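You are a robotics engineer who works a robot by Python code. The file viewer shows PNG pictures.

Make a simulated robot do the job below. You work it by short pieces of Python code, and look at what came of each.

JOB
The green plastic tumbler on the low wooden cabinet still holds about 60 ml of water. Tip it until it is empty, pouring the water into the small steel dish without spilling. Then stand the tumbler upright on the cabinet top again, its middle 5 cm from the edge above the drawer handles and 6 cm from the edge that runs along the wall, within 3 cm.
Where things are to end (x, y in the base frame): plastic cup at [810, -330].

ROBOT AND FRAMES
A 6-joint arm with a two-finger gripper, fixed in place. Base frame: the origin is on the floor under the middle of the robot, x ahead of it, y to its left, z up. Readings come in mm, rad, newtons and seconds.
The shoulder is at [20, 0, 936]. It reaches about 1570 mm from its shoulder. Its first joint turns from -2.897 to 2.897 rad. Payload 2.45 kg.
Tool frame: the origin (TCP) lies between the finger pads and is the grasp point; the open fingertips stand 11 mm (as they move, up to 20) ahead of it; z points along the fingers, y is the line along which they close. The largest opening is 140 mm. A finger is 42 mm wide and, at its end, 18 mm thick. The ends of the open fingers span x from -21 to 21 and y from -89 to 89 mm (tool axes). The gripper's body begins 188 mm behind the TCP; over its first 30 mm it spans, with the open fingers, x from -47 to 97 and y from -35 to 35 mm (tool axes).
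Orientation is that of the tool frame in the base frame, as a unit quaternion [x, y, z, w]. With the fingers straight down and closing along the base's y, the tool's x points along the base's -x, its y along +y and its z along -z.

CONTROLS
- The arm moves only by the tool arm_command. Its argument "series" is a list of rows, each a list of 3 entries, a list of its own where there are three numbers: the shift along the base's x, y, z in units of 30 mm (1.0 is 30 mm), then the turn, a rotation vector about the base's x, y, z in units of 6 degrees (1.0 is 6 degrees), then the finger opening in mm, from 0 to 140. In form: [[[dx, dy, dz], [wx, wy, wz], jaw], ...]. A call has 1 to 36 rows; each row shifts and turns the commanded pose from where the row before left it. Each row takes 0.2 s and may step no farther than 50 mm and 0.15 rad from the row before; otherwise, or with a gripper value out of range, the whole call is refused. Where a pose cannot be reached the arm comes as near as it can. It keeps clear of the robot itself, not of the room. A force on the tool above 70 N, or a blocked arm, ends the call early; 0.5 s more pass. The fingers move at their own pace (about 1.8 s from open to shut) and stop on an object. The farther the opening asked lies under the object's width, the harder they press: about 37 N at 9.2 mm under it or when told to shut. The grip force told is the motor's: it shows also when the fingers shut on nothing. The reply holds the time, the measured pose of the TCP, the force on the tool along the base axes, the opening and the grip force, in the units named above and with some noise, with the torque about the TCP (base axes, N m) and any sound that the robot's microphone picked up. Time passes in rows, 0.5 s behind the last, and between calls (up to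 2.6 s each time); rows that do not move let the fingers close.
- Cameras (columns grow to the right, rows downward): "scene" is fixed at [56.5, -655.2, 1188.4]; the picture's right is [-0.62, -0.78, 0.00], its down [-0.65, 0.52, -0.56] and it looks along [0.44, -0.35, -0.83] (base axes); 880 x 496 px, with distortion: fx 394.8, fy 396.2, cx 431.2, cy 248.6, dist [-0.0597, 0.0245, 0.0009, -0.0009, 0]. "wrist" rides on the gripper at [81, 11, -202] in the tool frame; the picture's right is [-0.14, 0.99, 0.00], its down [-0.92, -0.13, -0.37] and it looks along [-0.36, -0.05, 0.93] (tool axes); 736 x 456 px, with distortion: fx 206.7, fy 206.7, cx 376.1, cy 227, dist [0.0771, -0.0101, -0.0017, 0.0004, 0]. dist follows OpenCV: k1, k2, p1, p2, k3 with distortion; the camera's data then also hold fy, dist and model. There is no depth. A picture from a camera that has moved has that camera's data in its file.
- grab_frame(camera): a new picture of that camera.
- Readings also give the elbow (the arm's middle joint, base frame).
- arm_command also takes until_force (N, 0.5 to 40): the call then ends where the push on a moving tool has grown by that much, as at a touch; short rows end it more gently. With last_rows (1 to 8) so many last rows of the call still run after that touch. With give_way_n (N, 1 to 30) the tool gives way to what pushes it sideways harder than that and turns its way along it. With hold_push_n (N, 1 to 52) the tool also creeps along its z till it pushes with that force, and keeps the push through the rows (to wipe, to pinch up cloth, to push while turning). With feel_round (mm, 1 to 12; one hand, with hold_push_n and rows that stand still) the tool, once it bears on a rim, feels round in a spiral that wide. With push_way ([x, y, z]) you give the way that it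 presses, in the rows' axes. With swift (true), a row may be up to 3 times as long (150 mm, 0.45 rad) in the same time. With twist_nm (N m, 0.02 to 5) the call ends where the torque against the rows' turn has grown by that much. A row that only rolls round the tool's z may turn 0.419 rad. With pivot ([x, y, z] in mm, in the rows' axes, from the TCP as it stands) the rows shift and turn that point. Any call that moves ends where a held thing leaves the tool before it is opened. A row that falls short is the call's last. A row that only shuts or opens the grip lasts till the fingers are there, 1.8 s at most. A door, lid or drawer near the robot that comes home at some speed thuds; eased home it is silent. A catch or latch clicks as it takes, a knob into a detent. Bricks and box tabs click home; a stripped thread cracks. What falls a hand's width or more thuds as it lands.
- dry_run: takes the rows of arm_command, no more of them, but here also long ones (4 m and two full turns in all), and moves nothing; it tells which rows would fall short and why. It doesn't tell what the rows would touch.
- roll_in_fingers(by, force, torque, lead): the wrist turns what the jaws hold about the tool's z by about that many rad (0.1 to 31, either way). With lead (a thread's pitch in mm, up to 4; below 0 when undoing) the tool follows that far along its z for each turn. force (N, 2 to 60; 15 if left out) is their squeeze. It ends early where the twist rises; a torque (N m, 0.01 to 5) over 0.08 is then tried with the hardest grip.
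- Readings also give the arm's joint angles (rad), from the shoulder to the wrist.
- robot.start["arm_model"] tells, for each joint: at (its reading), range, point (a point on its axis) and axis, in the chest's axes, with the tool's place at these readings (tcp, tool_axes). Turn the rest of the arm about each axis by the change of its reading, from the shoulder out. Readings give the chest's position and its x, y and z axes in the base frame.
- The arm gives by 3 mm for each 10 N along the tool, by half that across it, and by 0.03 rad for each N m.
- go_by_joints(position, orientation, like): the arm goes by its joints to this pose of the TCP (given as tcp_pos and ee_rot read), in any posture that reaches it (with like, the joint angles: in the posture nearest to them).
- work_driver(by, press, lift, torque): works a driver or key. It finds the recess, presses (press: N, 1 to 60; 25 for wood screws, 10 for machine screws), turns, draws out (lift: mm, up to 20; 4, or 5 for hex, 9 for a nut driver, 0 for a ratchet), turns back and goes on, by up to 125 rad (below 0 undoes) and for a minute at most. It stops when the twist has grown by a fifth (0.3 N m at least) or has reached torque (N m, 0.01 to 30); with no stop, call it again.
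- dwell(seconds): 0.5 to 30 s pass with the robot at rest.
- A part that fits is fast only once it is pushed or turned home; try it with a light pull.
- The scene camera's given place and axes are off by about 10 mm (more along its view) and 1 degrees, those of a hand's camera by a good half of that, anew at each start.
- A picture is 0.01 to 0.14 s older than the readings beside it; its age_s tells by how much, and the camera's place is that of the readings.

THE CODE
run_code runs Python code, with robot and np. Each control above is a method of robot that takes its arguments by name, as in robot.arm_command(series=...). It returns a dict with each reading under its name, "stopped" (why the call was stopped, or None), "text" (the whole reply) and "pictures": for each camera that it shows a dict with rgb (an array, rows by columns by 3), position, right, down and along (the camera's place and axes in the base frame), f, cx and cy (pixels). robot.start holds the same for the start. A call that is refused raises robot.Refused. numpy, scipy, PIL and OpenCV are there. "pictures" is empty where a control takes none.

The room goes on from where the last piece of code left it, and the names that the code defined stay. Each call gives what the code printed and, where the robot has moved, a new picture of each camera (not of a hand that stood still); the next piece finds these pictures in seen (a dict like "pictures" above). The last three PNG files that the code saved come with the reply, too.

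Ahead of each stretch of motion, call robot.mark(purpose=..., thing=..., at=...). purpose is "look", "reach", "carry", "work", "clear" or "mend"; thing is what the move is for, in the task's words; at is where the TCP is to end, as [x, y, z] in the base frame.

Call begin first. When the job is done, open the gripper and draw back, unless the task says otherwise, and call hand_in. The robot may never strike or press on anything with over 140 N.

Request:
begin()

```text
The code runs in /workdir/runs/start0.
time_s: 0.0
tcp_pos: [499.9, -463.0, 720.6]
ee_rot: [0.0, 1.0, 0.0, 0.0]
ft_force: [0.7, 0.3, 0.1]
moment: [-0.03, 0.02, 0.02]
grip_width: 139.9
grasp_force: 0.1
joint angles: [0.766, 0.522, 0.0, 2.182, 0.0, 0.436, -0.766]
elbow: [304.8, -270.8, 1520.0]
chest position: [-0.2, -0.4, 936.6]
chest axes: [[1.0, 0.0, -0.0001], [0.0, 1.0, 0.0001], [0.0001, -0.0001, 1.0]]
at 0 s; pictures: scene, wrist
```

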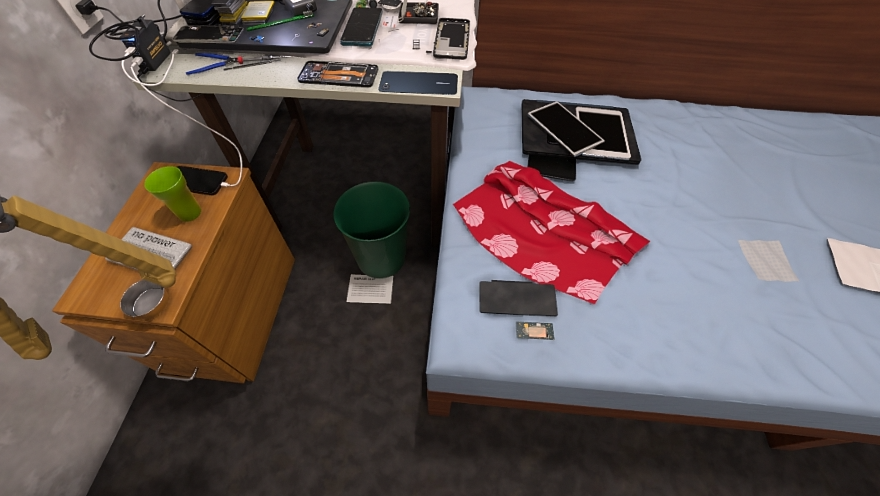

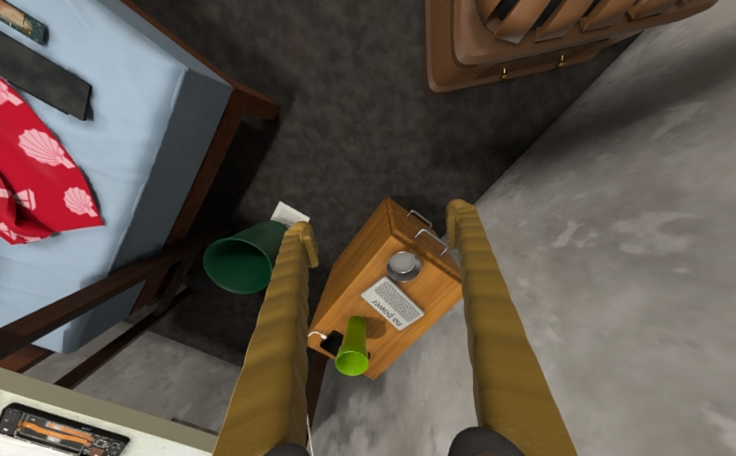

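```python
import cv2
from PIL import Image
s=robot.start
for k,v in s.items():
    if k!='pictures': print(k,v)
for c,p in s['pictures'].items():
    print(c,{k:v for k,v in p.items() if k!='rgb'})
def crop(p,x0,y0,x1,y1,sc,name):
    im=Image.fromarray(p['rgb'][y0:y1,x0:x1]).resize(((x1-x0)*sc,(y1-y0)*sc),Image.BICUBIC)
    im.save(name)
crop(s['pictures']['scene'],30,140,310,400,4,'a.png')
crop(s['pictures']['wrist'],290,180,490,400,5,'b.png')
```

```text
stopped None
text time_s: 0.0
tcp_pos: [499.9, -463.0, 720.6]
ee_rot: [0.0, 1.0, 0.0, 0.0]
ft_force: [0.7, 0.3, 0.1]
moment: [-0.03, 0.02, 0.02]
grip_width: 139.9
grasp_force: 0.1
joint angles: [0.766, 0.522, 0.0, 2.182, 0.0, 0.436, -0.766]
elbow: [304.8, -270.8, 1520.0]
chest position: [-0.2, -0.4, 936.6]
chest axes: [[1.0, 0.0, -0.0001], [0.0, 1.0, 0.0001], [0.0001, -0.0001, 1.0]]
time_s 0.0
tcp_pos [499.9, -463.0, 720.6]
ee_rot [0.0, 1.0, 0.0, 0.0]
ft_force [0.7, 0.3, 0.1]
moment [-0.03, 0.02, 0.02]
grip_width 139.9
grasp_force 0.1
joint angles [0.766, 0.522, 0.0, 2.182, 0.0, 0.436, -0.766]
elbow [304.8, -270.8, 1520.0]
chest position [-0.2, -0.4, 936.6]
chest axes [[1.0, 0.0, -0.0001], [0.0, 1.0, 0.0001], [0.0001, -0.0001, 1.0]]
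arm_model {'at': [0.76603, 0.52203, 0.0, 2.18253, 0.0, 0.43703, -0.7662], 'range': [[-2.86234, 2.86234], [-1.46608, 2.05949], [0.0, 0.0], [0.03491, 2.56563], [-2.86234, 2.86234], [-2.00713, 2.00713], [-3.00197, 3.00197]], 'point': [[19.9, 0.1, -216.9], [19.9, 0.1, 0.3], [95.4, -72.5, 182.3], [301.4, -270.8, 583.1], [386.5, -352.7, 444.0], [500.6, -462.4, 105.2], [500.7, -462.5, 35.2]], 'axis': [[0.0001, -0.0001, -1.0], [0.6933, 0.7206, 0.0], [0.0, 0.0, 0.0], [0.6933, 0.7206, 0.0], [0.3051, -0.2936, -0.9059], [0.6933, 0.7207, 0.0], [0.0001, -0.0001, -1.0]], 'slides': [False, False, False, False, False, False, False], 'tcp': [500.7, -462.5, -214.8], 'tool_axes': [[-1.0, -0.0001, -0.0001], [-0.0001, 1.0, -0.0001], [0.0001, -0.0001, -1.0]]}
scene {'position': array([  56.5, -655.2, 1188.4]), 'right': array([-0.6225, -0.7826,  0.    ]), 'down': array([-0.6502,  0.5172, -0.5566]), 'along': array([ 0.4356, -0.3465, -0.8308]), 'f': 394.8, 'cx': 431.2, 'cy': 248.6, 'fy': 396.2, 'dist': array([-0.0597,  0.0245,  0.0009, -0.0009,  0.    ]), 'model': 'radial', 'age_s': 0.03}
wrist {'position': array([ 420.4, -451.3,  921.6]), 'right': array([1.370e-01, 9.906e-01, 1.000e-04]), 'down': array([ 0.9207, -0.1274,  0.3688]), 'along': array([ 0.3654, -0.0504, -0.9295]), 'f': 206.7, 'cx': 376.1, 'cy': 227.0, 'fy': 206.7, 'dist': array([ 0.0771, -0.0101, -0.0017,  0.0004,  0.    ]), 'model': 'radial', 'age_s': 0.033}
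at 0 s; pictures: a.png, b.png
```

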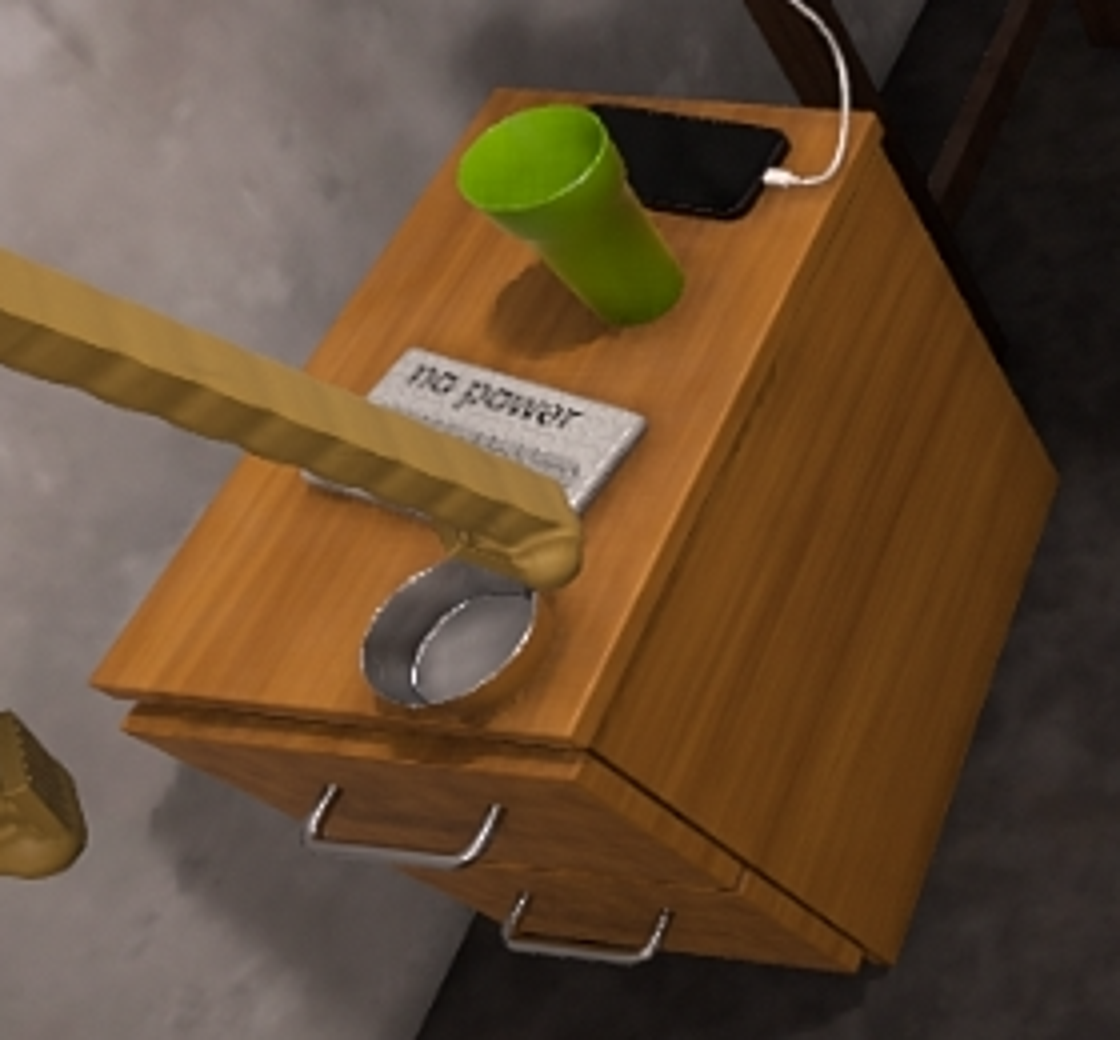

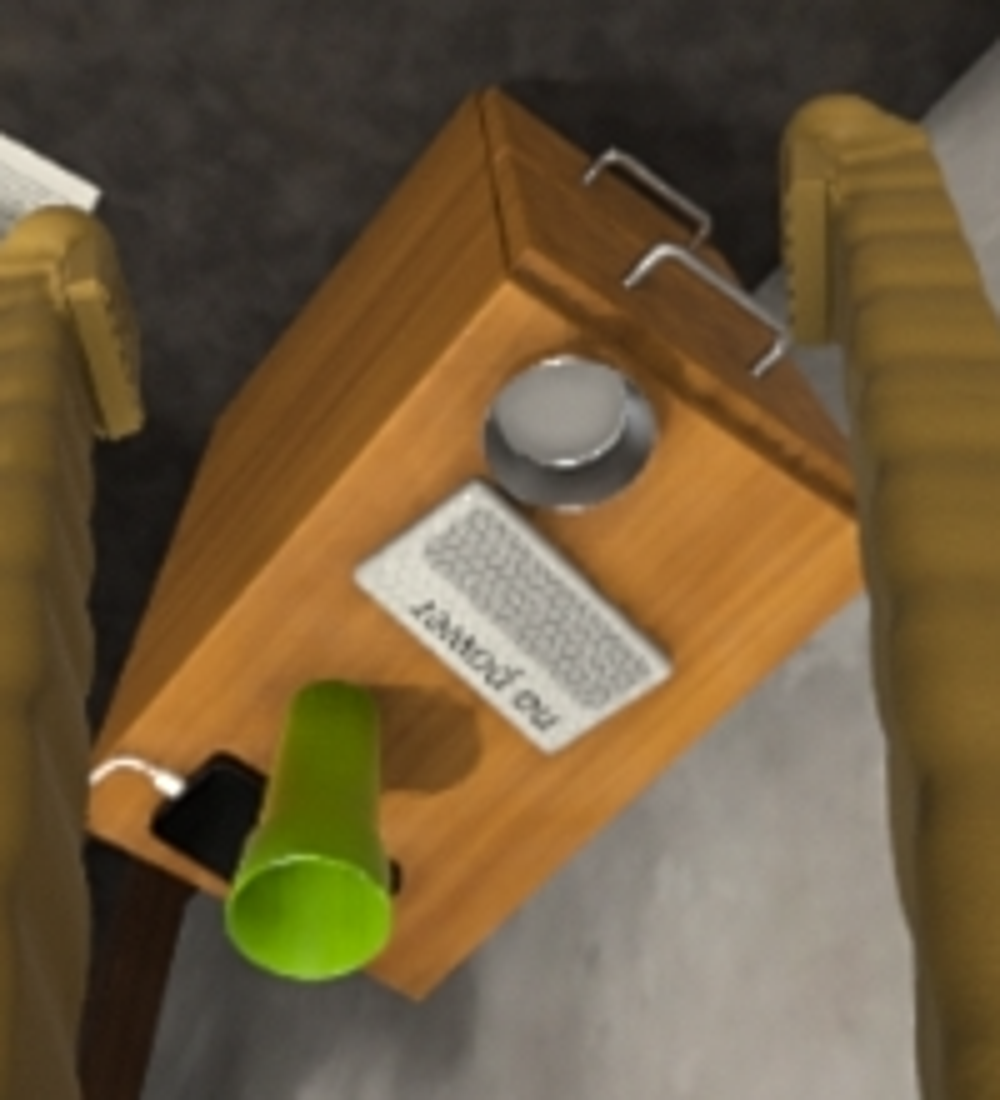

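```python
from scipy.spatial.transform import Rotation as Rot
from scipy.optimize import least_squares
np.set_printoptions(precision=3,suppress=True)
def KD(p): return np.array([[p['f'],0,p['cx']],[0,p.get('fy',p['f']),p['cy']],[0,0,1.]]),np.array(p['dist'],float)
def RC(p): return np.array([p['right'],p['down'],p['along']],float)
def ray(p,uv):
    K,D=KD(p)
    n=cv2.undistortPointsIter(np.array([[uv]],float),K,D,None,None,(3,100,1e-9))[0,0]
    d=RC(p).T@np.array([n[0],n[1],1]); return np.array(p['position'],float),d/np.linalg.norm(d)
def proj(p,X):
    K,D=KD(p); X=np.atleast_2d(np.array(X,float))
    Xc=(X-np.array(p['position']))@RC(p).T
    return cv2.projectPoints(Xc,np.zeros(3),np.zeros(3),K,D)[0][:,0]
def onz(p,uv,z):
    o,d=ray(p,uv); return o+d*(z-o[2])/d[2]
def tri(obs):
    A=np.zeros((3,3));b=np.zeros(3);rs=[ray(p,uv) for p,uv in obs]
    for o,d in rs:
        M=np.eye(3)-np.outer(d,d);A+=M;b+=M@o
    X=np.linalg.solve(A,b)
    return X,[np.linalg.norm(np.cross(X-o,d)) for o,d in rs]
S0=s['pictures']['scene'];W0=s['pictures']['wrist']
sa=lambda x,y:(30+(x+.5)/4-.5,140+(y+.5)/4-.5)
wb=lambda x,y:(290+(x+.5)/5-.5,180+(y+.5)/5-.5)
pairs={'front right corner':((583,738),(511,277)),'back wall corner':((497,90),(418,1000)),'back right':((878,114),(85,830)),
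'card no':((411,349),(551,753)),'card er':((647,417),(354,573)),'cup rim':((533,158),(309,916)),'dish rim':((450,633),(571,433)),
'h1 root L':((334,789),(757,373)),'h1 root R':((499,806),(628,284)),'h2 root R':((668,911),(587,181)),'floor FR':((890,965),(478,92)),'plug':((768,177),(182,790))}
for k,(a,b) in pairs.items():
    print(k,*tri([(S0,sa(*a)),(W0,wb(*b))]))
```

```text
front right corner [ 637.2   -438.833  435.06 ] [np.float64(2.596729894109986), np.float64(2.5967298941099455)]
back wall corner [1091.6   -553.621  481.439] [np.float64(2.164008764420808), np.float64(2.1640087644208523)]
back right [ 973.674 -748.398  433.576] [np.float64(6.4999043582211025), np.float64(6.499904358221112)]
card no [ 900.46  -451.588  486.539] [np.float64(2.8942956866826623), np.float64(2.894295686682525)]
card er [ 778.624 -542.157  473.361] [np.float64(2.222447237755472), np.float64(2.2224472377555786)]
cup rim [ 867.168 -569.226  589.366] [np.float64(1.5443991075630843), np.float64(1.544399107563009)]
dish rim [ 697.258 -419.615  488.808] [np.float64(4.262513638441089), np.float64(4.262513638441048)]
h1 root L [ 756.839 -293.095  355.976] [np.float64(4.222041233465574), np.float64(4.222041233465325)]
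h1 root R [ 682.419 -368.034  363.214] [np.float64(4.353842185344813), np.float64(4.35384218534464)]
h2 root R [ 685.82  -365.689  166.261] [np.float64(3.3127523836963624), np.float64(3.3127523836964343)]
floor FR [ 646.691 -437.422   -4.542] [np.float64(4.404836519190435), np.float64(4.404836519190581)]
plug [ 916.177 -665.864  470.176] [np.float64(2.729703276935728), np.float64(2.729703276936066)]
at 0 s; pictures: none, as the robot has not moved
```

```python
def grab(cam,n=8):
    fr=[robot.grab_frame(camera=cam) for i in range(n)]
    ps=[f['pictures'][cam] for f in fr]
    p=dict(ps[-1]); p['rgb']=np.clip(np.mean([q['rgb'].astype(float) for q in ps],0)+.5,0,255).astype(np.uint8)
    for k in ('position','right','down','along'): p[k]=np.mean([q[k] for q in ps],0)
    return p,fr[-1]
S0,f=grab('scene');W0,f=grab('wrist')
print(f['text'],W0['position'])
def cropg(p,x0,y0,x1,y1,sc,name,g=0.75,pts=None,grid=20,curves=None):
    a=p['rgb'][y0:y1,x0:x1].astype(float)/255
    a=(a**g*255).astype(np.uint8)
    im=cv2.resize(a,None,fx=sc,fy=sc,interpolation=cv2.INTER_CUBIC)
    T=lambda q:(int(round((q[0]-x0+.5)*sc-.5)),int(round((q[1]-y0+.5)*sc-.5)))
    if grid:
        for x in range((x0//grid+1)*grid,x1,grid):
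            X=T((x,0))[0];cv2.line(im,(X,0),(X,8),(255,255,0),1);cv2.putText(im,str(x),(X-12,20),0,.35,(255,255,0),1)
        for y in range((y0//grid+1)*grid,y1,grid):
            Y=T((0,y))[1];cv2.line(im,(0,Y),(8,Y),(255,255,0),1);cv2.putText(im,str(y),(10,Y+4),0,.35,(255,255,0),1)
    if pts is not None:
        for q in pts: cv2.circle(im,T(q),2,(255,0,255),-1)
    if curves is not None:
        for c in curves: cv2.polylines(im,[np.array([T(q) for q in c],np.int32)],False,(255,0,255),1,cv2.LINE_AA)
    Image.fromarray(im).save(name)
cropg(S0,290,160,690,440,3,'a.png',.6)
cropg(W0,0,0,340,456,3,'b.png',.6)
cropg(S0,0,150,300,400,4,'c.png',.8)
```

```text
taken [ 420.4 -451.3  921.6]
at 0 s; pictures: a.png, b.png, c.png
```

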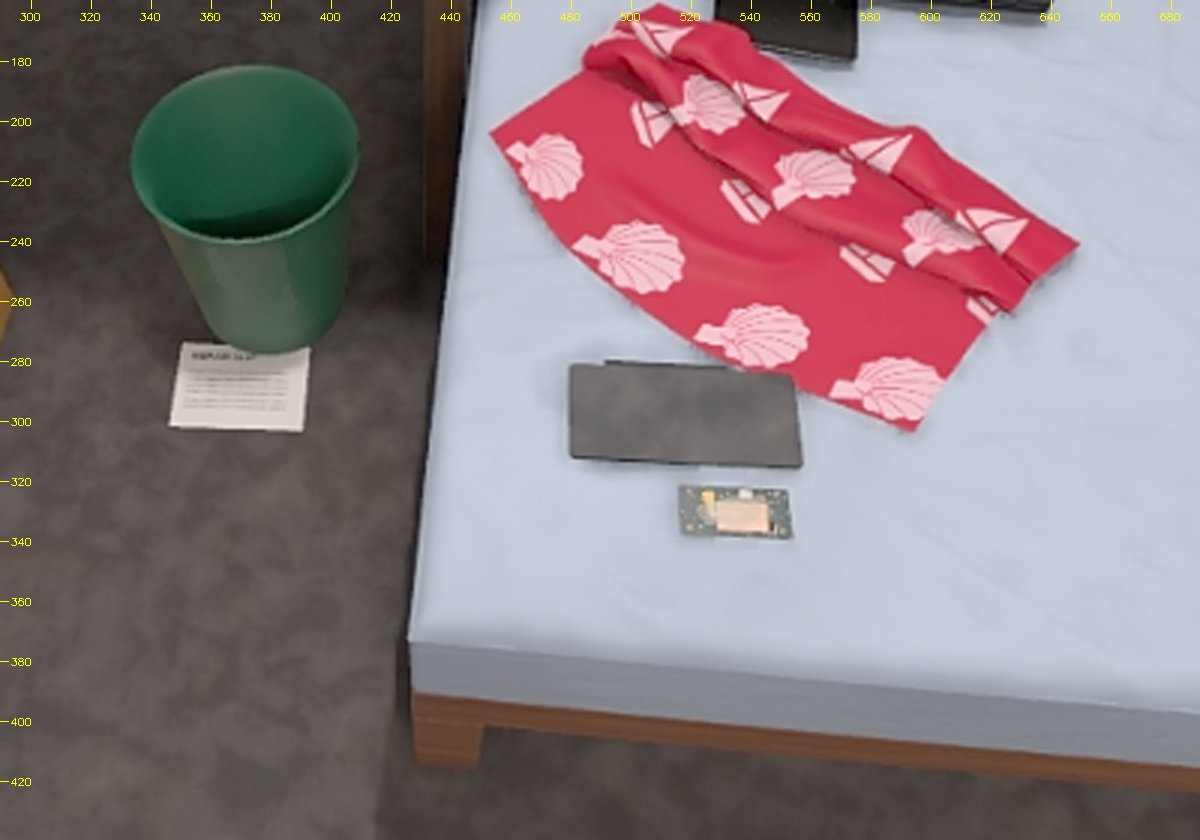

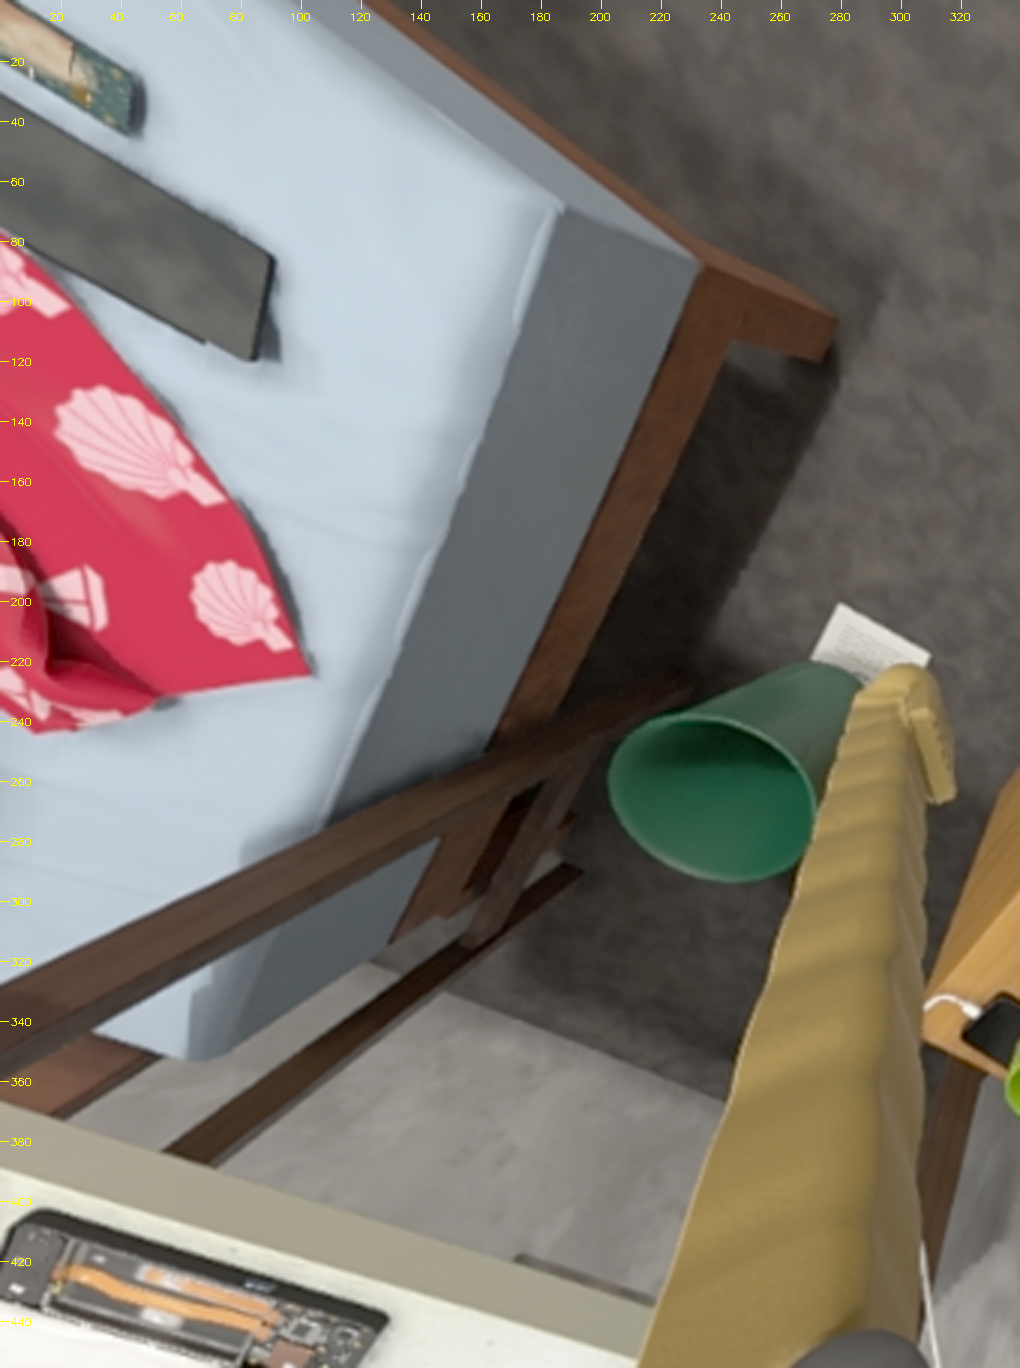

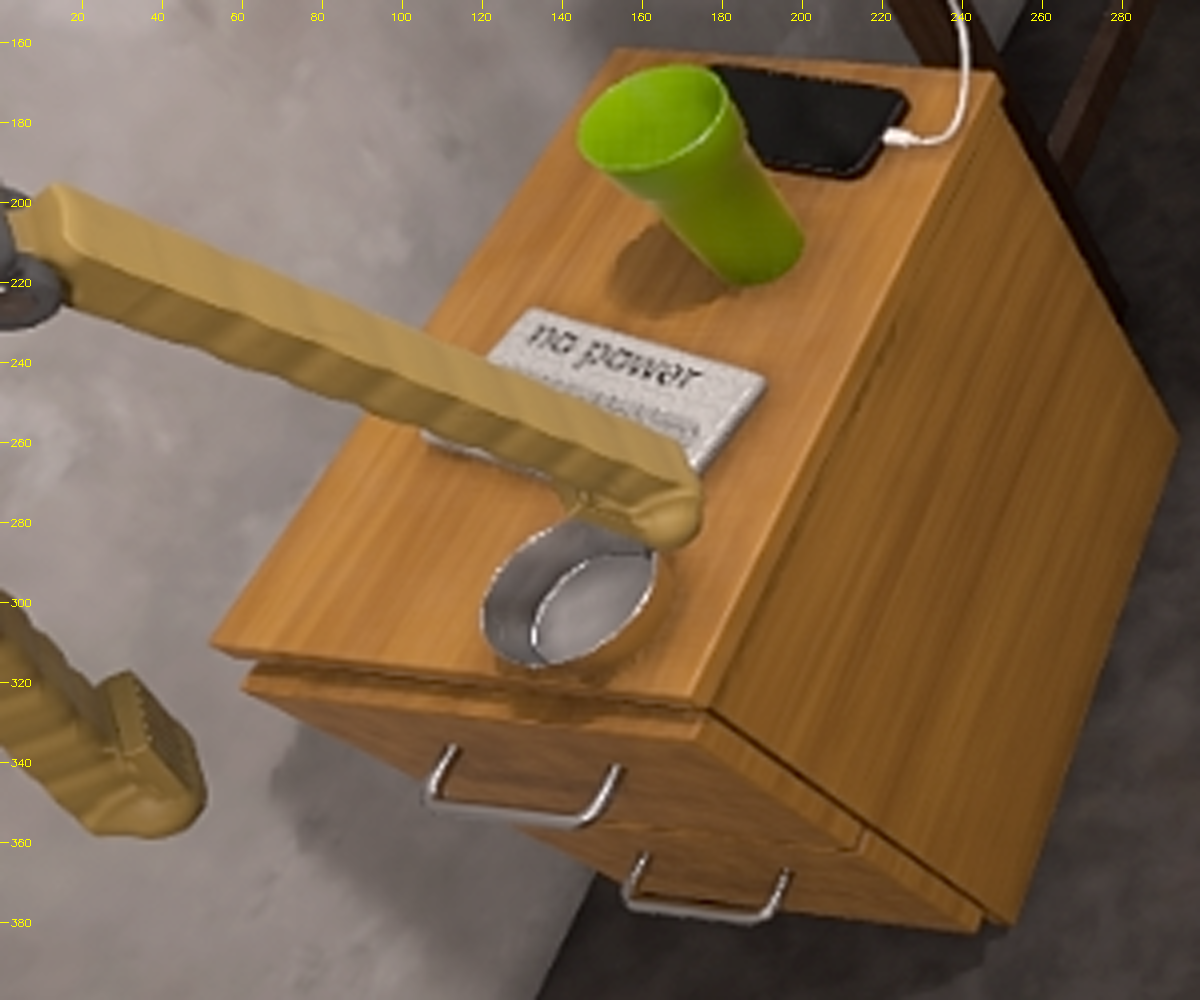

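```python
def mk(x0,y0,sc): return lambda x,y:(x0+(x+.5)/sc-.5,y0+(y+.5)/sc-.5)
A=mk(290,160,3);B=mk(0,0,3);C=mk(0,150,4)
free={ 'paper1':(A(303,430),B(840,603),0),'paper2':(A(169,426),B(931,656),0),
'bedleg':(A(417,766),B(838,320),0),'matt':(A(409,638),B(563,205),None),'matt2':(A(412,689),B(700,262),None),
'towel':(A(489,133),B(312,675),None),'blk1':(A(570,457),B(273,258),None),'blk2':(A(570,365),B(254,358),None),
'pcb1':(A(679,485),B(129,133),None),'pcb2':(A(681,534),B(136,75),None),
'h1L':(C(455,747),wb(757,373),None),'h1R':(C(619,766),wb(628,284),None),'h2R':(C(788,871),wb(587,181),None),'plug':(C(886,137),wb(182,790),None)}
card={'no':(C(531,307),wb(551,754)),'er':(C(768,377),wb(353,575)),'c3':(C(420,432),wb(673,668))}
def adj(p,d):
    q=dict(p);R=RC(p)
    U,_,Vt=np.linalg.svd(R);R=U@Vt
    q['position']=np.array(p['position'])+R.T@d[:3]
    R2=Rot.from_rotvec(d[3:6]).as_matrix()@R
    q['right'],q['down'],q['along']=R2
    return q
def cabpt(c,a,b,z):
    uu=np.array([np.cos(c[2]),np.sin(c[2])]);vv=np.array([-uu[1],uu[0]])
    return np.r_[c[:2]+uu*a+vv*b,z]
def res(x,show=False):
    S=adj(S0,x[:6]);W=adj(W0,x[6:12]);c=x[12:18];r=[]
    r+=list(x[:3]/[7,7,12])+list(x[3:6]/0.012)+list(x[6:9]/4)+list(x[9:12]/0.007)
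    L,Wd,H=c[3:6]
    sg=0.6
    def ob(p,X,uv,sg=sg,n=''):
        e=(proj(p,X)[0]-uv)
        if show: print(n,X,e)
        r.extend(e/sg)
    ob(S,cabpt(c,0,0,H),C(692,699),n='FR');ob(W,cabpt(c,0,0,H),wb(509,280))
    ob(S,cabpt(c,0,Wd,H),C(210,643),n='FL')
    ob(S,cabpt(c,L,Wd,H),C(617,48),n='BL');ob(W,cabpt(c,L,Wd,H),wb(418,1000))
    ob(S,cabpt(c,L,0,H),C(995,72),n='BR');ob(W,cabpt(c,L,0,H),wb(75,823),2)
    ob(S,cabpt(c,L,0,0),C(1180,438),1.5,n='BR0')
    ob(S,cabpt(c,0,0,0),C(1012,926),1.5,n='FR0');ob(W,cabpt(c,0,0,0),wb(478,92),1.5)
    i=18
    for k,(a,b,z) in free.items():
        X=x[i:i+3];i+=3;ob(S,X,a,n=k);ob(W,X,b)
        if z is not None:r.append((X[2]-z)/2)
    zc=[]
    for k,(a,b) in card.items():
        X=x[i:i+3];i+=3;ob(S,X,a,n=k);ob(W,X,b);zc.append(X[2])
    r+=[(zc[0]-zc[1]),(zc[0]-zc[2]),(zc[0]-H-8)/4]
    return np.array(r)
x0=np.r_[np.zeros(12),637,-439,-0.785,420,260,450]
for a,b,*_ in list(free.values())+list(card.values()): x0=np.r_[x0,tri([(S0,a),(W0,b)])[0]]
sol=least_squares(res,x0,x_scale='jac');x=sol.x
res(x,True);print(sol.cost,x[:18]);print(np.sqrt(np.diag(np.linalg.inv(sol.jac.T@sol.jac)))[:18])
c=x[12:18];print('target',cabpt(c,50,c[4]-60,c[5]))
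```

```text
FR [ 629.238 -442.472  443.667] [-0.369 -0.716]
 [ 629.238 -442.472  443.667] [-0.098 -0.014]
FL [ 818.137 -249.99   443.667] [-0.061  0.316]
BL [1133.367 -559.352  443.667] [ 0.233 -0.168]
 [1133.367 -559.352  443.667] [ 0.366 -0.202]
BR [ 944.469 -751.834  443.667] [-0.029  0.182]
 [ 944.469 -751.834  443.667] [-2.325 -1.696]
BR0 [ 944.469 -751.834    0.   ] [ 0.512 -1.53 ]
FR0 [ 629.238 -442.472    0.   ] [0.596 1.564]
 [ 629.238 -442.472    0.   ] [-0.258 -1.462]
paper1 [ 586.569 -915.24    -0.15 ] [-0.129  0.219]
 [ 586.569 -915.24    -0.15 ] [-0.287  0.207]
paper2 [ 683.966 -802.441   -0.182] [-0.149 -0.091]
 [ 683.966 -802.441   -0.182] [-0.13 -0.18]
bedleg [ 234.728 -797.341    0.185] [ 0.212 -0.362]
 [ 234.728 -797.341    0.185] [ 0.502 -0.331]
matt [ 239.402 -794.564  410.775] [ 0.054 -0.278]
 [ 239.402 -794.564  410.775] [ 0.186 -0.222]
matt2 [ 238.754 -795.462  275.708] [-0.024  0.105]
 [ 238.754 -795.462  275.708] [-0.086  0.095]
towel [  513.245 -1094.465   440.758] [-0.002 -0.015]
 [  513.245 -1094.465   440.758] [ 0.004 -0.013]
blk1 [ 260.238 -951.55   443.226] [ 0.035 -0.561]
 [ 260.238 -951.55   443.226] [ 0.258 -0.426]
blk2 [ 310.385 -997.256  444.393] [-0.008  0.712]
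 [ 310.385 -997.256  444.393] [-0.285  0.556]
pcb1 [ 197.602 -994.569  440.503] [-0.043  0.576]
 [ 197.602 -994.569  440.503] [-0.261  0.412]
pcb2 [ 173.489 -972.497  439.782] [ 0.027 -0.271]
 [ 173.489 -972.497  439.782] [ 0.13  -0.191]
h1L [ 752.576 -297.813  352.142] [-0.091  0.244]
 [ 752.576 -297.813  352.142] [-0.288  0.256]
h1R [ 678.934 -371.245  357.707] [ 0.012 -0.038]
 [ 678.934 -371.245  357.707] [ 0.041 -0.039]
h2R [ 677.674 -370.919  167.291] [-0.097  0.261]
 [ 677.674 -370.919  167.291] [-0.329  0.29 ]
plug [ 925.553 -672.354  452.947] [-0.095 -0.286]
 [ 925.553 -672.354  452.947] [ 0.015 -0.312]
no [ 928.371 -452.088  454.074] [ 0.042 -0.043]
 [ 928.371 -452.088  454.074] [ 0.077 -0.035]
er [ 788.246 -546.892  454.098] [ 0.042 -0.047]
 [ 788.246 -546.892  454.098] [ 0.075 -0.038]
c3 [ 875.689 -376.886  454.18 ] [0.339 0.23 ]
 [ 875.689 -376.886  454.18 ] [0.32  0.349]
12.151892858415659 [   1.58    -2.76     3.591    0.004   -0.005   -0.001    0.939   -0.644
    0.071   -0.012    0.004    0.001  629.238 -442.472   -0.776  441.673
  269.688  443.667]
[5.04  4.255 5.402 0.004 0.005 0.005 3.67  3.626 3.579 0.004 0.005 0.006
 4.869 4.674 0.007 3.623 2.606 3.801]
target [ 811.797 -327.835  443.667]
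at 0 s; pictures: none, as the robot has not moved
```

```python
dS=x[:6].copy();dW=x[6:12].copy();cab=x[12:18].copy();xBA=x.copy()
S=adj(S0,dS);W=adj(W0,dW)
cropg(S0,135,155,215,230,12,'a.png',.9,grid=10)
cropg(W0,320,305,385,385,12,'b.png',.9,grid=10)
cropg(W0,375,240,435,295,14,'c.png',.9,grid=10)
```

```text
at 0 s; pictures: a.png, b.png, c.png
```

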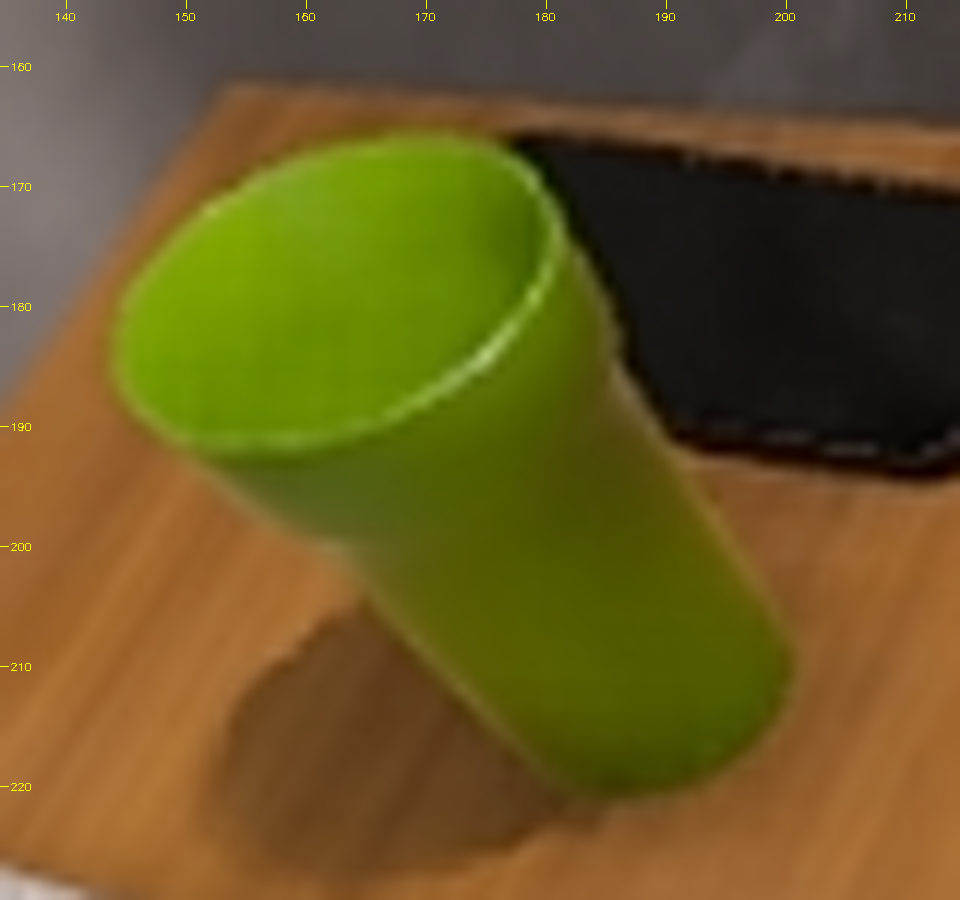

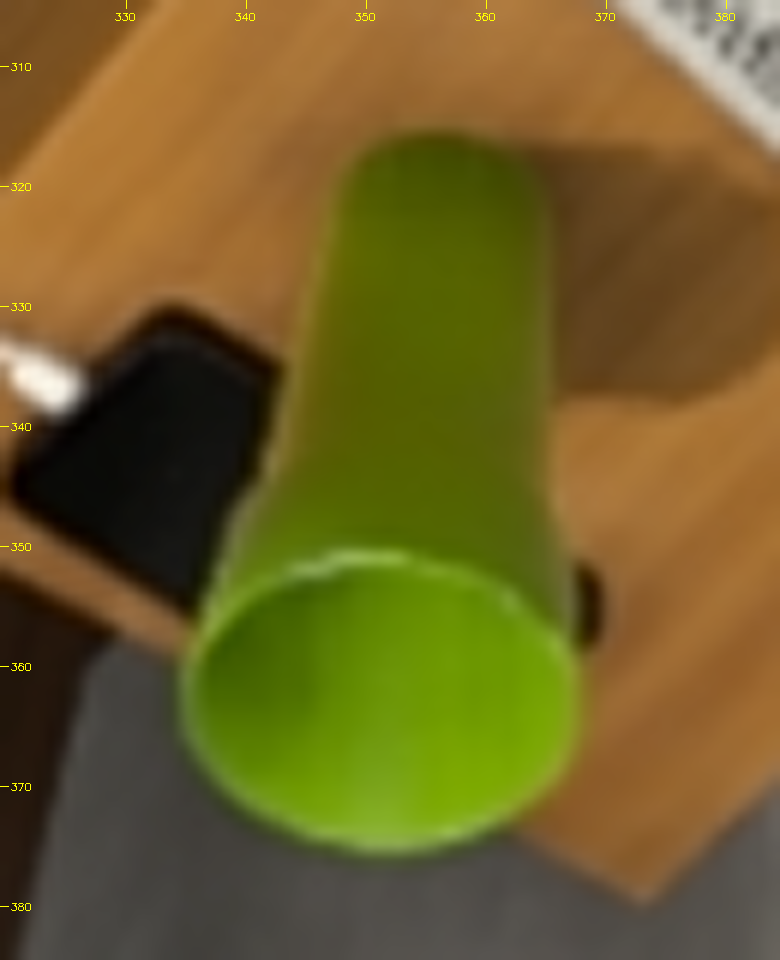

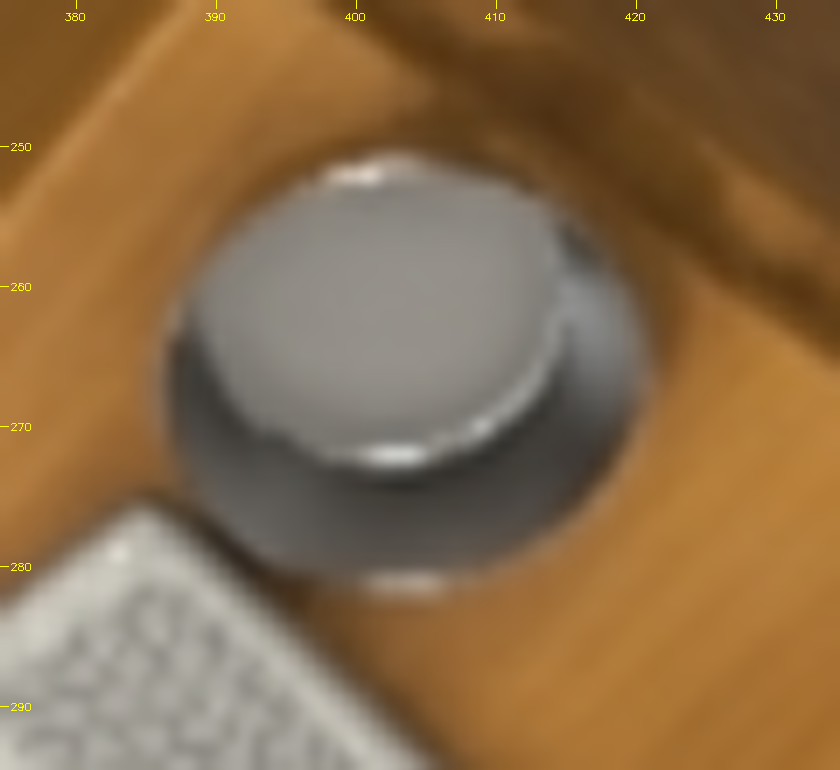

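```python
A=mk(135,155,12);B=mk(320,305,12);Cc=mk(375,240,14)
H=cab[5]
rimS=[A(*q) for q in [(110,345),(150,260),(210,203),(310,150),(420,130),(510,152),(563,230),(540,298),(490,362),(400,418),(260,450),(170,436),(125,395)]]
rimW=[B(*q) for q in [(180,690),(215,615),(300,565),(370,550),(510,592),(580,700),(540,795),(390,857),(250,808)]]
baseS=[A(*q) for q in [(797,665),(775,735),(710,785),(625,802),(570,790)]]
baseW=[B(*q) for q in [(345,175),(380,142),(435,128),(500,143),(540,180)]]
dishW=[Cc(*q) for q in [(160,370),(200,275),(270,205),(355,170),(410,160),(540,200),(620,280),(648,370),(600,490),(510,562),(405,588),(260,555),(185,475)]]
dishS=[C(*q) for q in [(481,615),(492,575),(525,540),(565,518),(657,565),(648,602),(615,640),(575,660),(535,667),(497,652)]]
dbW=[Cc(*q) for q in [(200,330),(250,420),(330,455),(400,457),(485,428),(545,360),(562,290)]]
dbS=[C(*q) for q in [(533,635),(541,603),(570,571),(610,555),(645,556)]]
def cres(p,pts,cx,cy,z,r): return [np.hypot(*(onz(p,q,z)[:2]-[cx,cy]))-r for q in pts]
f=lambda v:np.r_[cres(S,rimS,*v[:4]),cres(W,rimW,*v[:4]),cres(S,baseS,v[0],v[1],v[5],v[4]),cres(W,baseW,v[0],v[1],v[5],v[4])]
so=least_squares(f,[870,-570,590,40,25,H]);print(so.x,so.fun);cup=so.x
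f=lambda v:np.r_[cres(S,dishS,*v[:4]),cres(W,dishW,*v[:4]),cres(S,dbS,v[0],v[1],v[5],v[4]),cres(W,dbW,v[0],v[1],v[5],v[4])]
so=least_squares(f,[710,-420,480,40,35,H]);print(so.x,so.fun);dish=so.x
def prof(p,q,cxy):
    o,d=ray(p,q);t=np.dot(cxy-o[:2],d[:2])/np.dot(d[:2],d[:2]);X=o+t*d
    return X[2]-H,np.hypot(*(X[:2]-cxy))
for q in [(200,475),(270,532),(325,565),(370,610),(450,690),(530,765),(590,270),(615,330),(622,370),(660,425),(720,520),(780,620)]: print('S',np.array(prof(S,A(*q),cup[:2])))
for q in [(205,590),(230,520),(258,475),(280,390),(305,290),(330,205),(575,600),(567,540),(550,480),(553,400),(553,300),(550,220)]: print('W',np.array(prof(W,B(*q),cup[:2])))
uu=np.array([np.cos(cab[2]),np.sin(cab[2]),0]);vv=np.array([-uu[1],uu[0],0]);O=np.r_[cab[:2],H]
toc=lambda X:np.array([(X-O)@uu,(X-O)@vv,X[2]-H])
print('cup',toc(cup[:3]),'dish',toc(dish[:3]),'robot',toc(np.zeros(3)))
# wall-floor line
for p,q in [(S,C(595,880)),(S,C(540,995)),(S,C(1020,30)),(W,(500,178)),(W,(560,118)),(W,(620,57))]: print('wall',toc(onz(p,q,0)))
for q in [(430,88),(520,80),(610,45)]: print('brown thing',onz(W,q,0),toc(onz(W,q,0)))
cropg(W0,400,0,736,160,3,'a.png',.7)
cropg(S0,0,0,480,200,3,'b.png',.8)
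```

```text
[ 887.155 -575.246  568.241   39.475   25.234  447.023] [ 0.267 -0.637 -0.61  -0.223 -0.211 -0.81  -0.134 -0.406  0.737  0.736
  0.3    0.568 -0.045  0.076 -0.234 -0.561  0.371 -0.699 -0.52  -0.002
  2.386 -0.348  0.195  1.027  0.971 -0.085  0.242 -0.031 -0.716 -1.123
 -0.794  0.312]
[ 701.667 -423.426  477.614   43.316   33.463  451.455] [-0.033  1.372  0.975  0.803 -0.893  1.245  2.21   1.071  0.875 -0.3
 -0.77  -1.711 -0.917 -0.466  0.386 -0.9   -0.966 -0.074 -0.716 -0.282
 -0.107  0.085 -0.884  0.417  0.493  0.51  -0.777 -0.012  0.835  1.079
  0.048 -0.476 -0.44  -0.981 -0.695]
S [105.079  38.546]
S [86.869 35.852]
S [74.305 32.334]
S [60.342 31.433]
S [34.595 29.774]
S [ 8.637 27.439]
S [102.831  36.142]
S [88.335 33.49 ]
S [79.482 30.28 ]
S [64.101 29.944]
S [37.175 28.489]
S [ 7.848 26.388]
W [107.152  38.371]
W [91.448 36.114]
W [80.305 32.096]
W [59.355 30.747]
W [32.525 29.216]
W [ 7.378 26.899]
W [102.23  36.98]
W [89.031 34.71 ]
W [75.137 30.378]
W [55.476 29.987]
W [28.788 28.58 ]
W [ 5.548 26.628]
cup [277.079  85.89  124.574] dish [38.354 64.325 33.947] robot [-759.021 -124.938 -443.667]
wall [   0.947  336.56  -443.667]
wall [ -84.171  336.211 -443.667]
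wall [ 922.497  326.671 -443.667]
wall [-351.243  345.46  -443.667]
wall [-621.427  348.927 -443.667]
wall [-834.649  348.664 -443.667]
brown thing [ 253.808 -230.458    0.   ] [-416.453 -111.645 -443.667]
brown thing [283.63   83.364   0.   ] [-614.98   133.224 -443.667]
brown thing [238.631 350.63    0.   ] [-834.298  292.458 -443.667]
at 0 s; pictures: a.png, b.png
```

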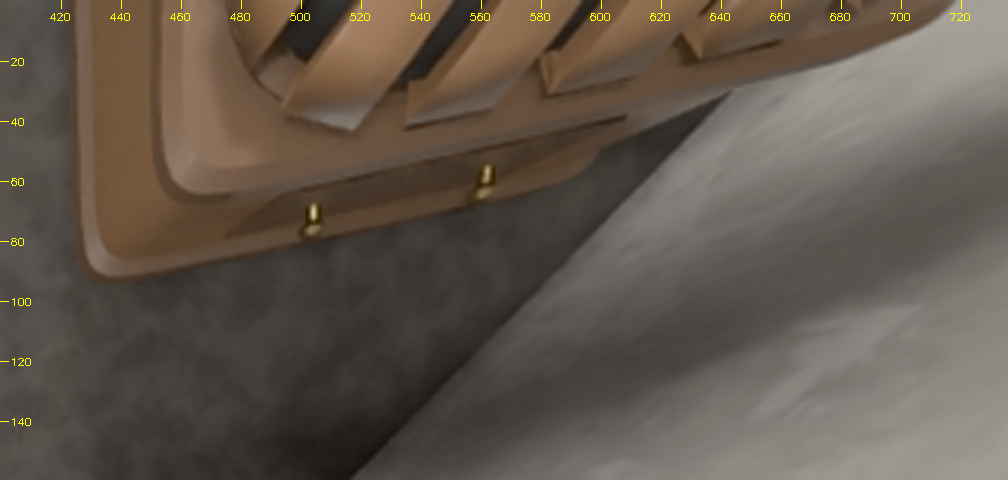

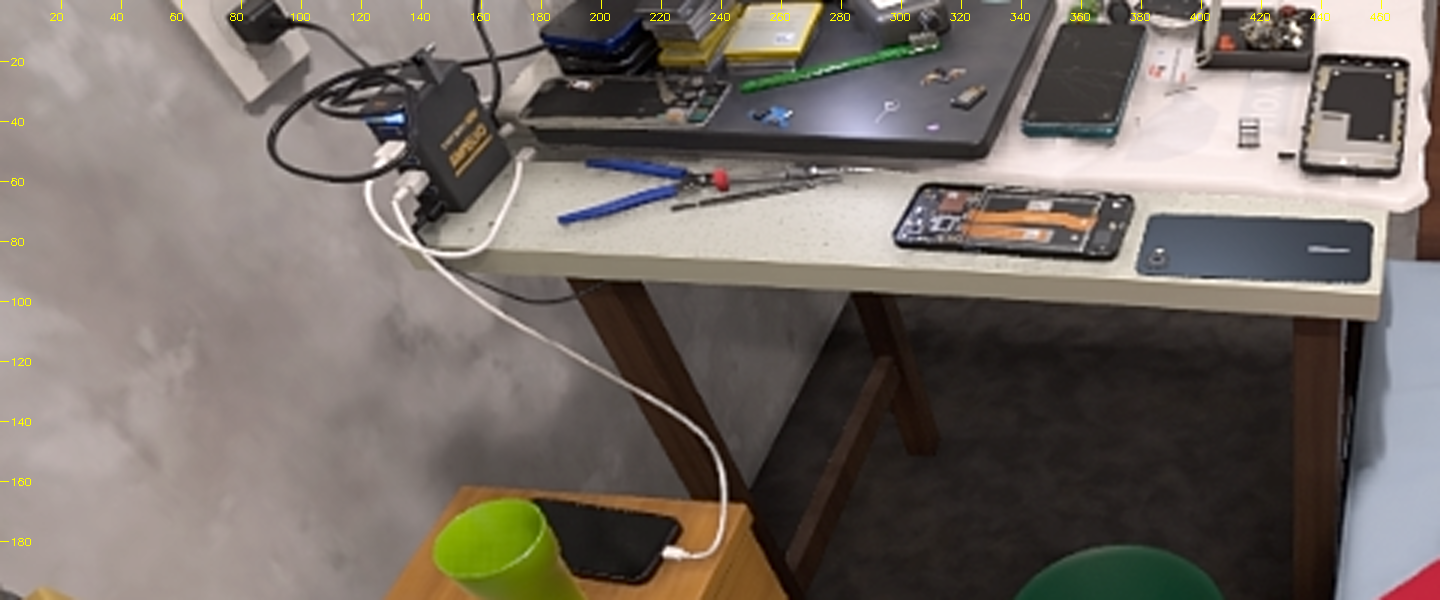

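```python
am=s['arm_model'];chest=np.array(s['chest position']);q_at=np.array(am['at']);rng=np.array(am['range'])
def fk(q,allp=False):
    R=np.eye(3);t=np.zeros(3);P=[]
    for i in range(7):
        p=np.array(am['point'][i]);P.append(R@p+t+chest)
        if i==2: continue
        Ri=Rot.from_rotvec(np.array(am['axis'][i])*(q[i]-q_at[i])).as_matrix()
        t=R@(p-Ri@p)+t;R=R@Ri
    X=R@np.array(am['tcp'])+t+chest;Rt=R@np.array(am['tool_axes']).T
    return (X,Rt,P) if allp else (X,Rt)
def ik(X,R,q0):
    def f(q):
        a,b=fk(q);return np.r_[(a-X)/300,Rot.from_matrix(b@R.T).as_rotvec(),q[2]]
    return least_squares(f,q0).x
Z=np.array([0,0,1.])
def Rg(psi,al):
    psi,al=np.radians([psi,al]);h=np.array([np.cos(psi),np.sin(psi),0])
    z=h*np.cos(al)-Z*np.sin(al);x_=h*np.sin(al)+Z*np.cos(al)
    return np.array([x_,np.cross(z,x_),z]).T
G=np.r_[cup[:2],H+52]
for psi in (-45,-50,-55):
  for al in (20,25):
    R=Rg(psi,al);q=ik(G,R,[.5,.8,0,1.9,0,-.7,-2.9]);pre=G-110*R[:,2];qp=ik(pre,R,q)
    print(psi,al,q,qp)
R=Rg(-50,25);pre=G-110*R[:,2];qp=ik(pre,R,q)
for t in np.linspace(0,1,11):
    X,Rt,P=fk(q_at+(qp-q_at)*t,True);print(round(t,1),toc(X),toc(X+89*Rt[:,1]),toc(X-89*Rt[:,1]),toc(P[5]))
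print('pour')
R0=Rg(-45,25);h=np.array([1,-1,0])/2**.5;d=np.cross(h,Z);q=qp
for th in range(0,131,15):
    Rt=Rot.from_rotvec(h*np.radians(th)).as_matrix()
    lip=np.r_[dish[:2],dish[2]+20+max(0,70-th)*1.6]-12*d
    X=lip-Rt@(71*Z+39.5*d);q=ik(X,Rt@R0,q);P=fk(q,True)[2];print(th,toc(X),q,P[5],toc(P[3]))
for psi in (-45,-40,-35):
    q=ik(np.array([810,-330,H+52]),Rg(psi,25),qp);P=fk(q,True)[2];print('place',q,toc(P[5]),toc(P[3]))
# volume left against tilt
zs=np.array([3,30,60,77,90,105,123]);rs=np.array([26.3,28.6,30.4,31.2,35.2,37.5,39.5])-1.6
gx,gy,gz=np.meshgrid(np.arange(-40,40.1,1),np.arange(-40,40.1,1),np.arange(3.5,123,1),indexing='ij')
m=np.hypot(gx,gy)<np.interp(gz,zs,rs);px,pz=gx[m],gz[m];print('cap',m.sum()/1000)
for th in range(56,92,2):
    t=np.radians(th);lev=max(zs[3:]*np.cos(t)-rs[3:]*np.sin(t));print(th,((pz*np.cos(t)-px*np.sin(t))<lev).sum()/1000,end='; ')
```

```text
-45 20 [ 0.505  1.192  0.     1.891  0.287 -1.165 -3.159] [ 0.461  1.126  0.     2.108  0.315 -1.31  -3.111]
-45 25 [ 0.509  1.158  0.     1.892  0.29  -1.046 -3.171] [ 0.468  1.073  0.     2.11   0.312 -1.174 -3.128]
-50 20 [ 0.472  1.194  0.     1.874  0.412 -1.154 -3.173] [ 0.412  1.126  0.     2.084  0.451 -1.283 -3.11 ]
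-50 25 [ 0.478  1.16   0.     1.876  0.417 -1.037 -3.189] [ 0.421  1.074 -0.     2.086  0.448 -1.152 -3.133]
-55 20 [ 0.442  1.197 -0.     1.851  0.538 -1.14  -3.193] [ 0.366  1.127 -0.     2.051  0.587 -1.252 -3.12 ]
-55 25 [ 0.448  1.163  0.     1.854  0.545 -1.026 -3.213] [ 0.378  1.077  0.     2.055  0.585 -1.126 -3.148]
0.0 [ -77.575 -104.752  278.133] [-139.919  -41.238  278.124] [ -15.23  -168.267  278.142] [ -77.716 -104.751  598.133]
0.1 [-32.678 -75.792 245.668] [-107.37   -28.004  238.025] [  42.015 -123.58   253.311] [-68.85  -81.324 563.569]
0.2 [  9.02  -48.363 216.572] [-72.851 -18.413 198.654] [ 90.892 -78.313 234.489] [-62.629 -57.423 528.316]
0.3 [ 47.061 -22.915 190.774] [-36.394 -12.091 161.807] [130.516 -33.738 219.74 ] [-59.112 -33.268 492.469]
0.4 [ 81.007   0.268 168.213] [  1.391  -8.56  129.426] [160.623   9.095 207.   ] [-58.338  -9.089 456.129]
0.5 [110.444  21.065 148.843] [ 39.348  -7.169 103.355] [181.541  49.299 194.331] [-60.325  14.885 419.398]
0.6 [134.989  39.518 132.63 ] [75.873 -7.034 85.099] [194.105  86.07  180.161] [-65.072  38.419 382.379]
0.7 [154.29   55.817 119.545] [109.066  -7.005  75.622] [199.515 118.639 163.467] [-72.555  61.28  345.18 ]
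0.8 [168.038  70.283 109.547] [136.921  -5.689  75.185] [199.156 146.256 143.91 ] [-82.731  83.237 307.908]
0.9 [175.966  83.346 102.569] [157.527  -1.553  83.253] [194.405 168.245 121.885] [-95.534 104.062 270.673]
1.0 [177.851  95.511  98.488] [169.261   6.927  98.488] [186.44  184.096  98.488] [-110.877  123.534  233.584]
pour
0 [ 38.837 115.823  94.947] [ 0.34   1.092 -0.     2.317  0.409 -1.378 -3.025] [ 532.972 -181.881  673.711] [-161.553  160.307  773.18 ]
15 [ 38.997 132.852  83.589] [ 0.37   1.121 -0.     2.316  0.271 -1.434 -2.769] [ 520.268 -194.589  657.751] [-146.324  145.705  754.181]
30 [ 39.121 146.03   76.209] [ 0.404  1.159 -0.     2.31   0.142 -1.52  -2.526] [ 506.529 -208.336  636.866] [-129.293  128.869  729.437]
45 [ 39.2   154.457  71.673] [ 0.439  1.205  0.     2.296  0.027 -1.626 -2.297] [ 492.692 -222.185  610.844] [-111.761  110.673  698.94 ]
60 [ 39.23  157.559  68.655] [ 0.472  1.258  0.     2.273 -0.07  -1.746 -2.08 ] [ 479.699 -235.192  579.823] [-95.213  92.332 663.232]
75 [ 39.207 155.125  73.725] [ 0.502  1.303 -0.     2.25  -0.145 -1.869 -1.867] [ 468.435 -246.471  552.282] [-82.659  74.915 631.886]
90 [ 39.133 147.322  93.447] [ 0.525  1.329 -0.     2.237 -0.193 -1.988 -1.65 ] [ 459.669 -255.254  537.008] [-75.274  60.171 614.336]
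105 [ 39.015 134.68  110.477] [ 0.54   1.357  0.     2.219 -0.206 -2.107 -1.42 ] [ 453.996 -260.945  519.042] [-69.63   50.627 594.527]
120 [ 38.858 118.061 123.655] [ 0.546  1.387  0.     2.195 -0.178 -2.219 -1.166] [ 451.804 -263.156  499.608] [-66.039  47.199 573.837]
place [ 0.21   1.149  0.     2.189  0.537 -1.301 -3.031] [-239.837  209.623  187.096] [-189.16   241.811  735.895]
place [ 0.247  1.152 -0.     2.21   0.419 -1.334 -3.044] [-238.972  184.333  187.096] [-175.899  221.18   734.314]
place [ 0.287  1.154 -0.     2.226  0.299 -1.361 -3.065] [-235.907  159.216  187.096] [-162.494  198.228  732.871]
cap 350.436
56 159.692; 58 148.303; 60 135.616; 62 121.98; 64 107.165; 66 92.16; 68 77.201; 70 63.016; 72 49.395; 74 36.792; 76 25.077; 78 15.322; 80 7.725; 82 5.526; 84 4.145; 86 3.773; 88 4.853; 90 6.464;
at 0 s; pictures: none, as the robot has not moved
```

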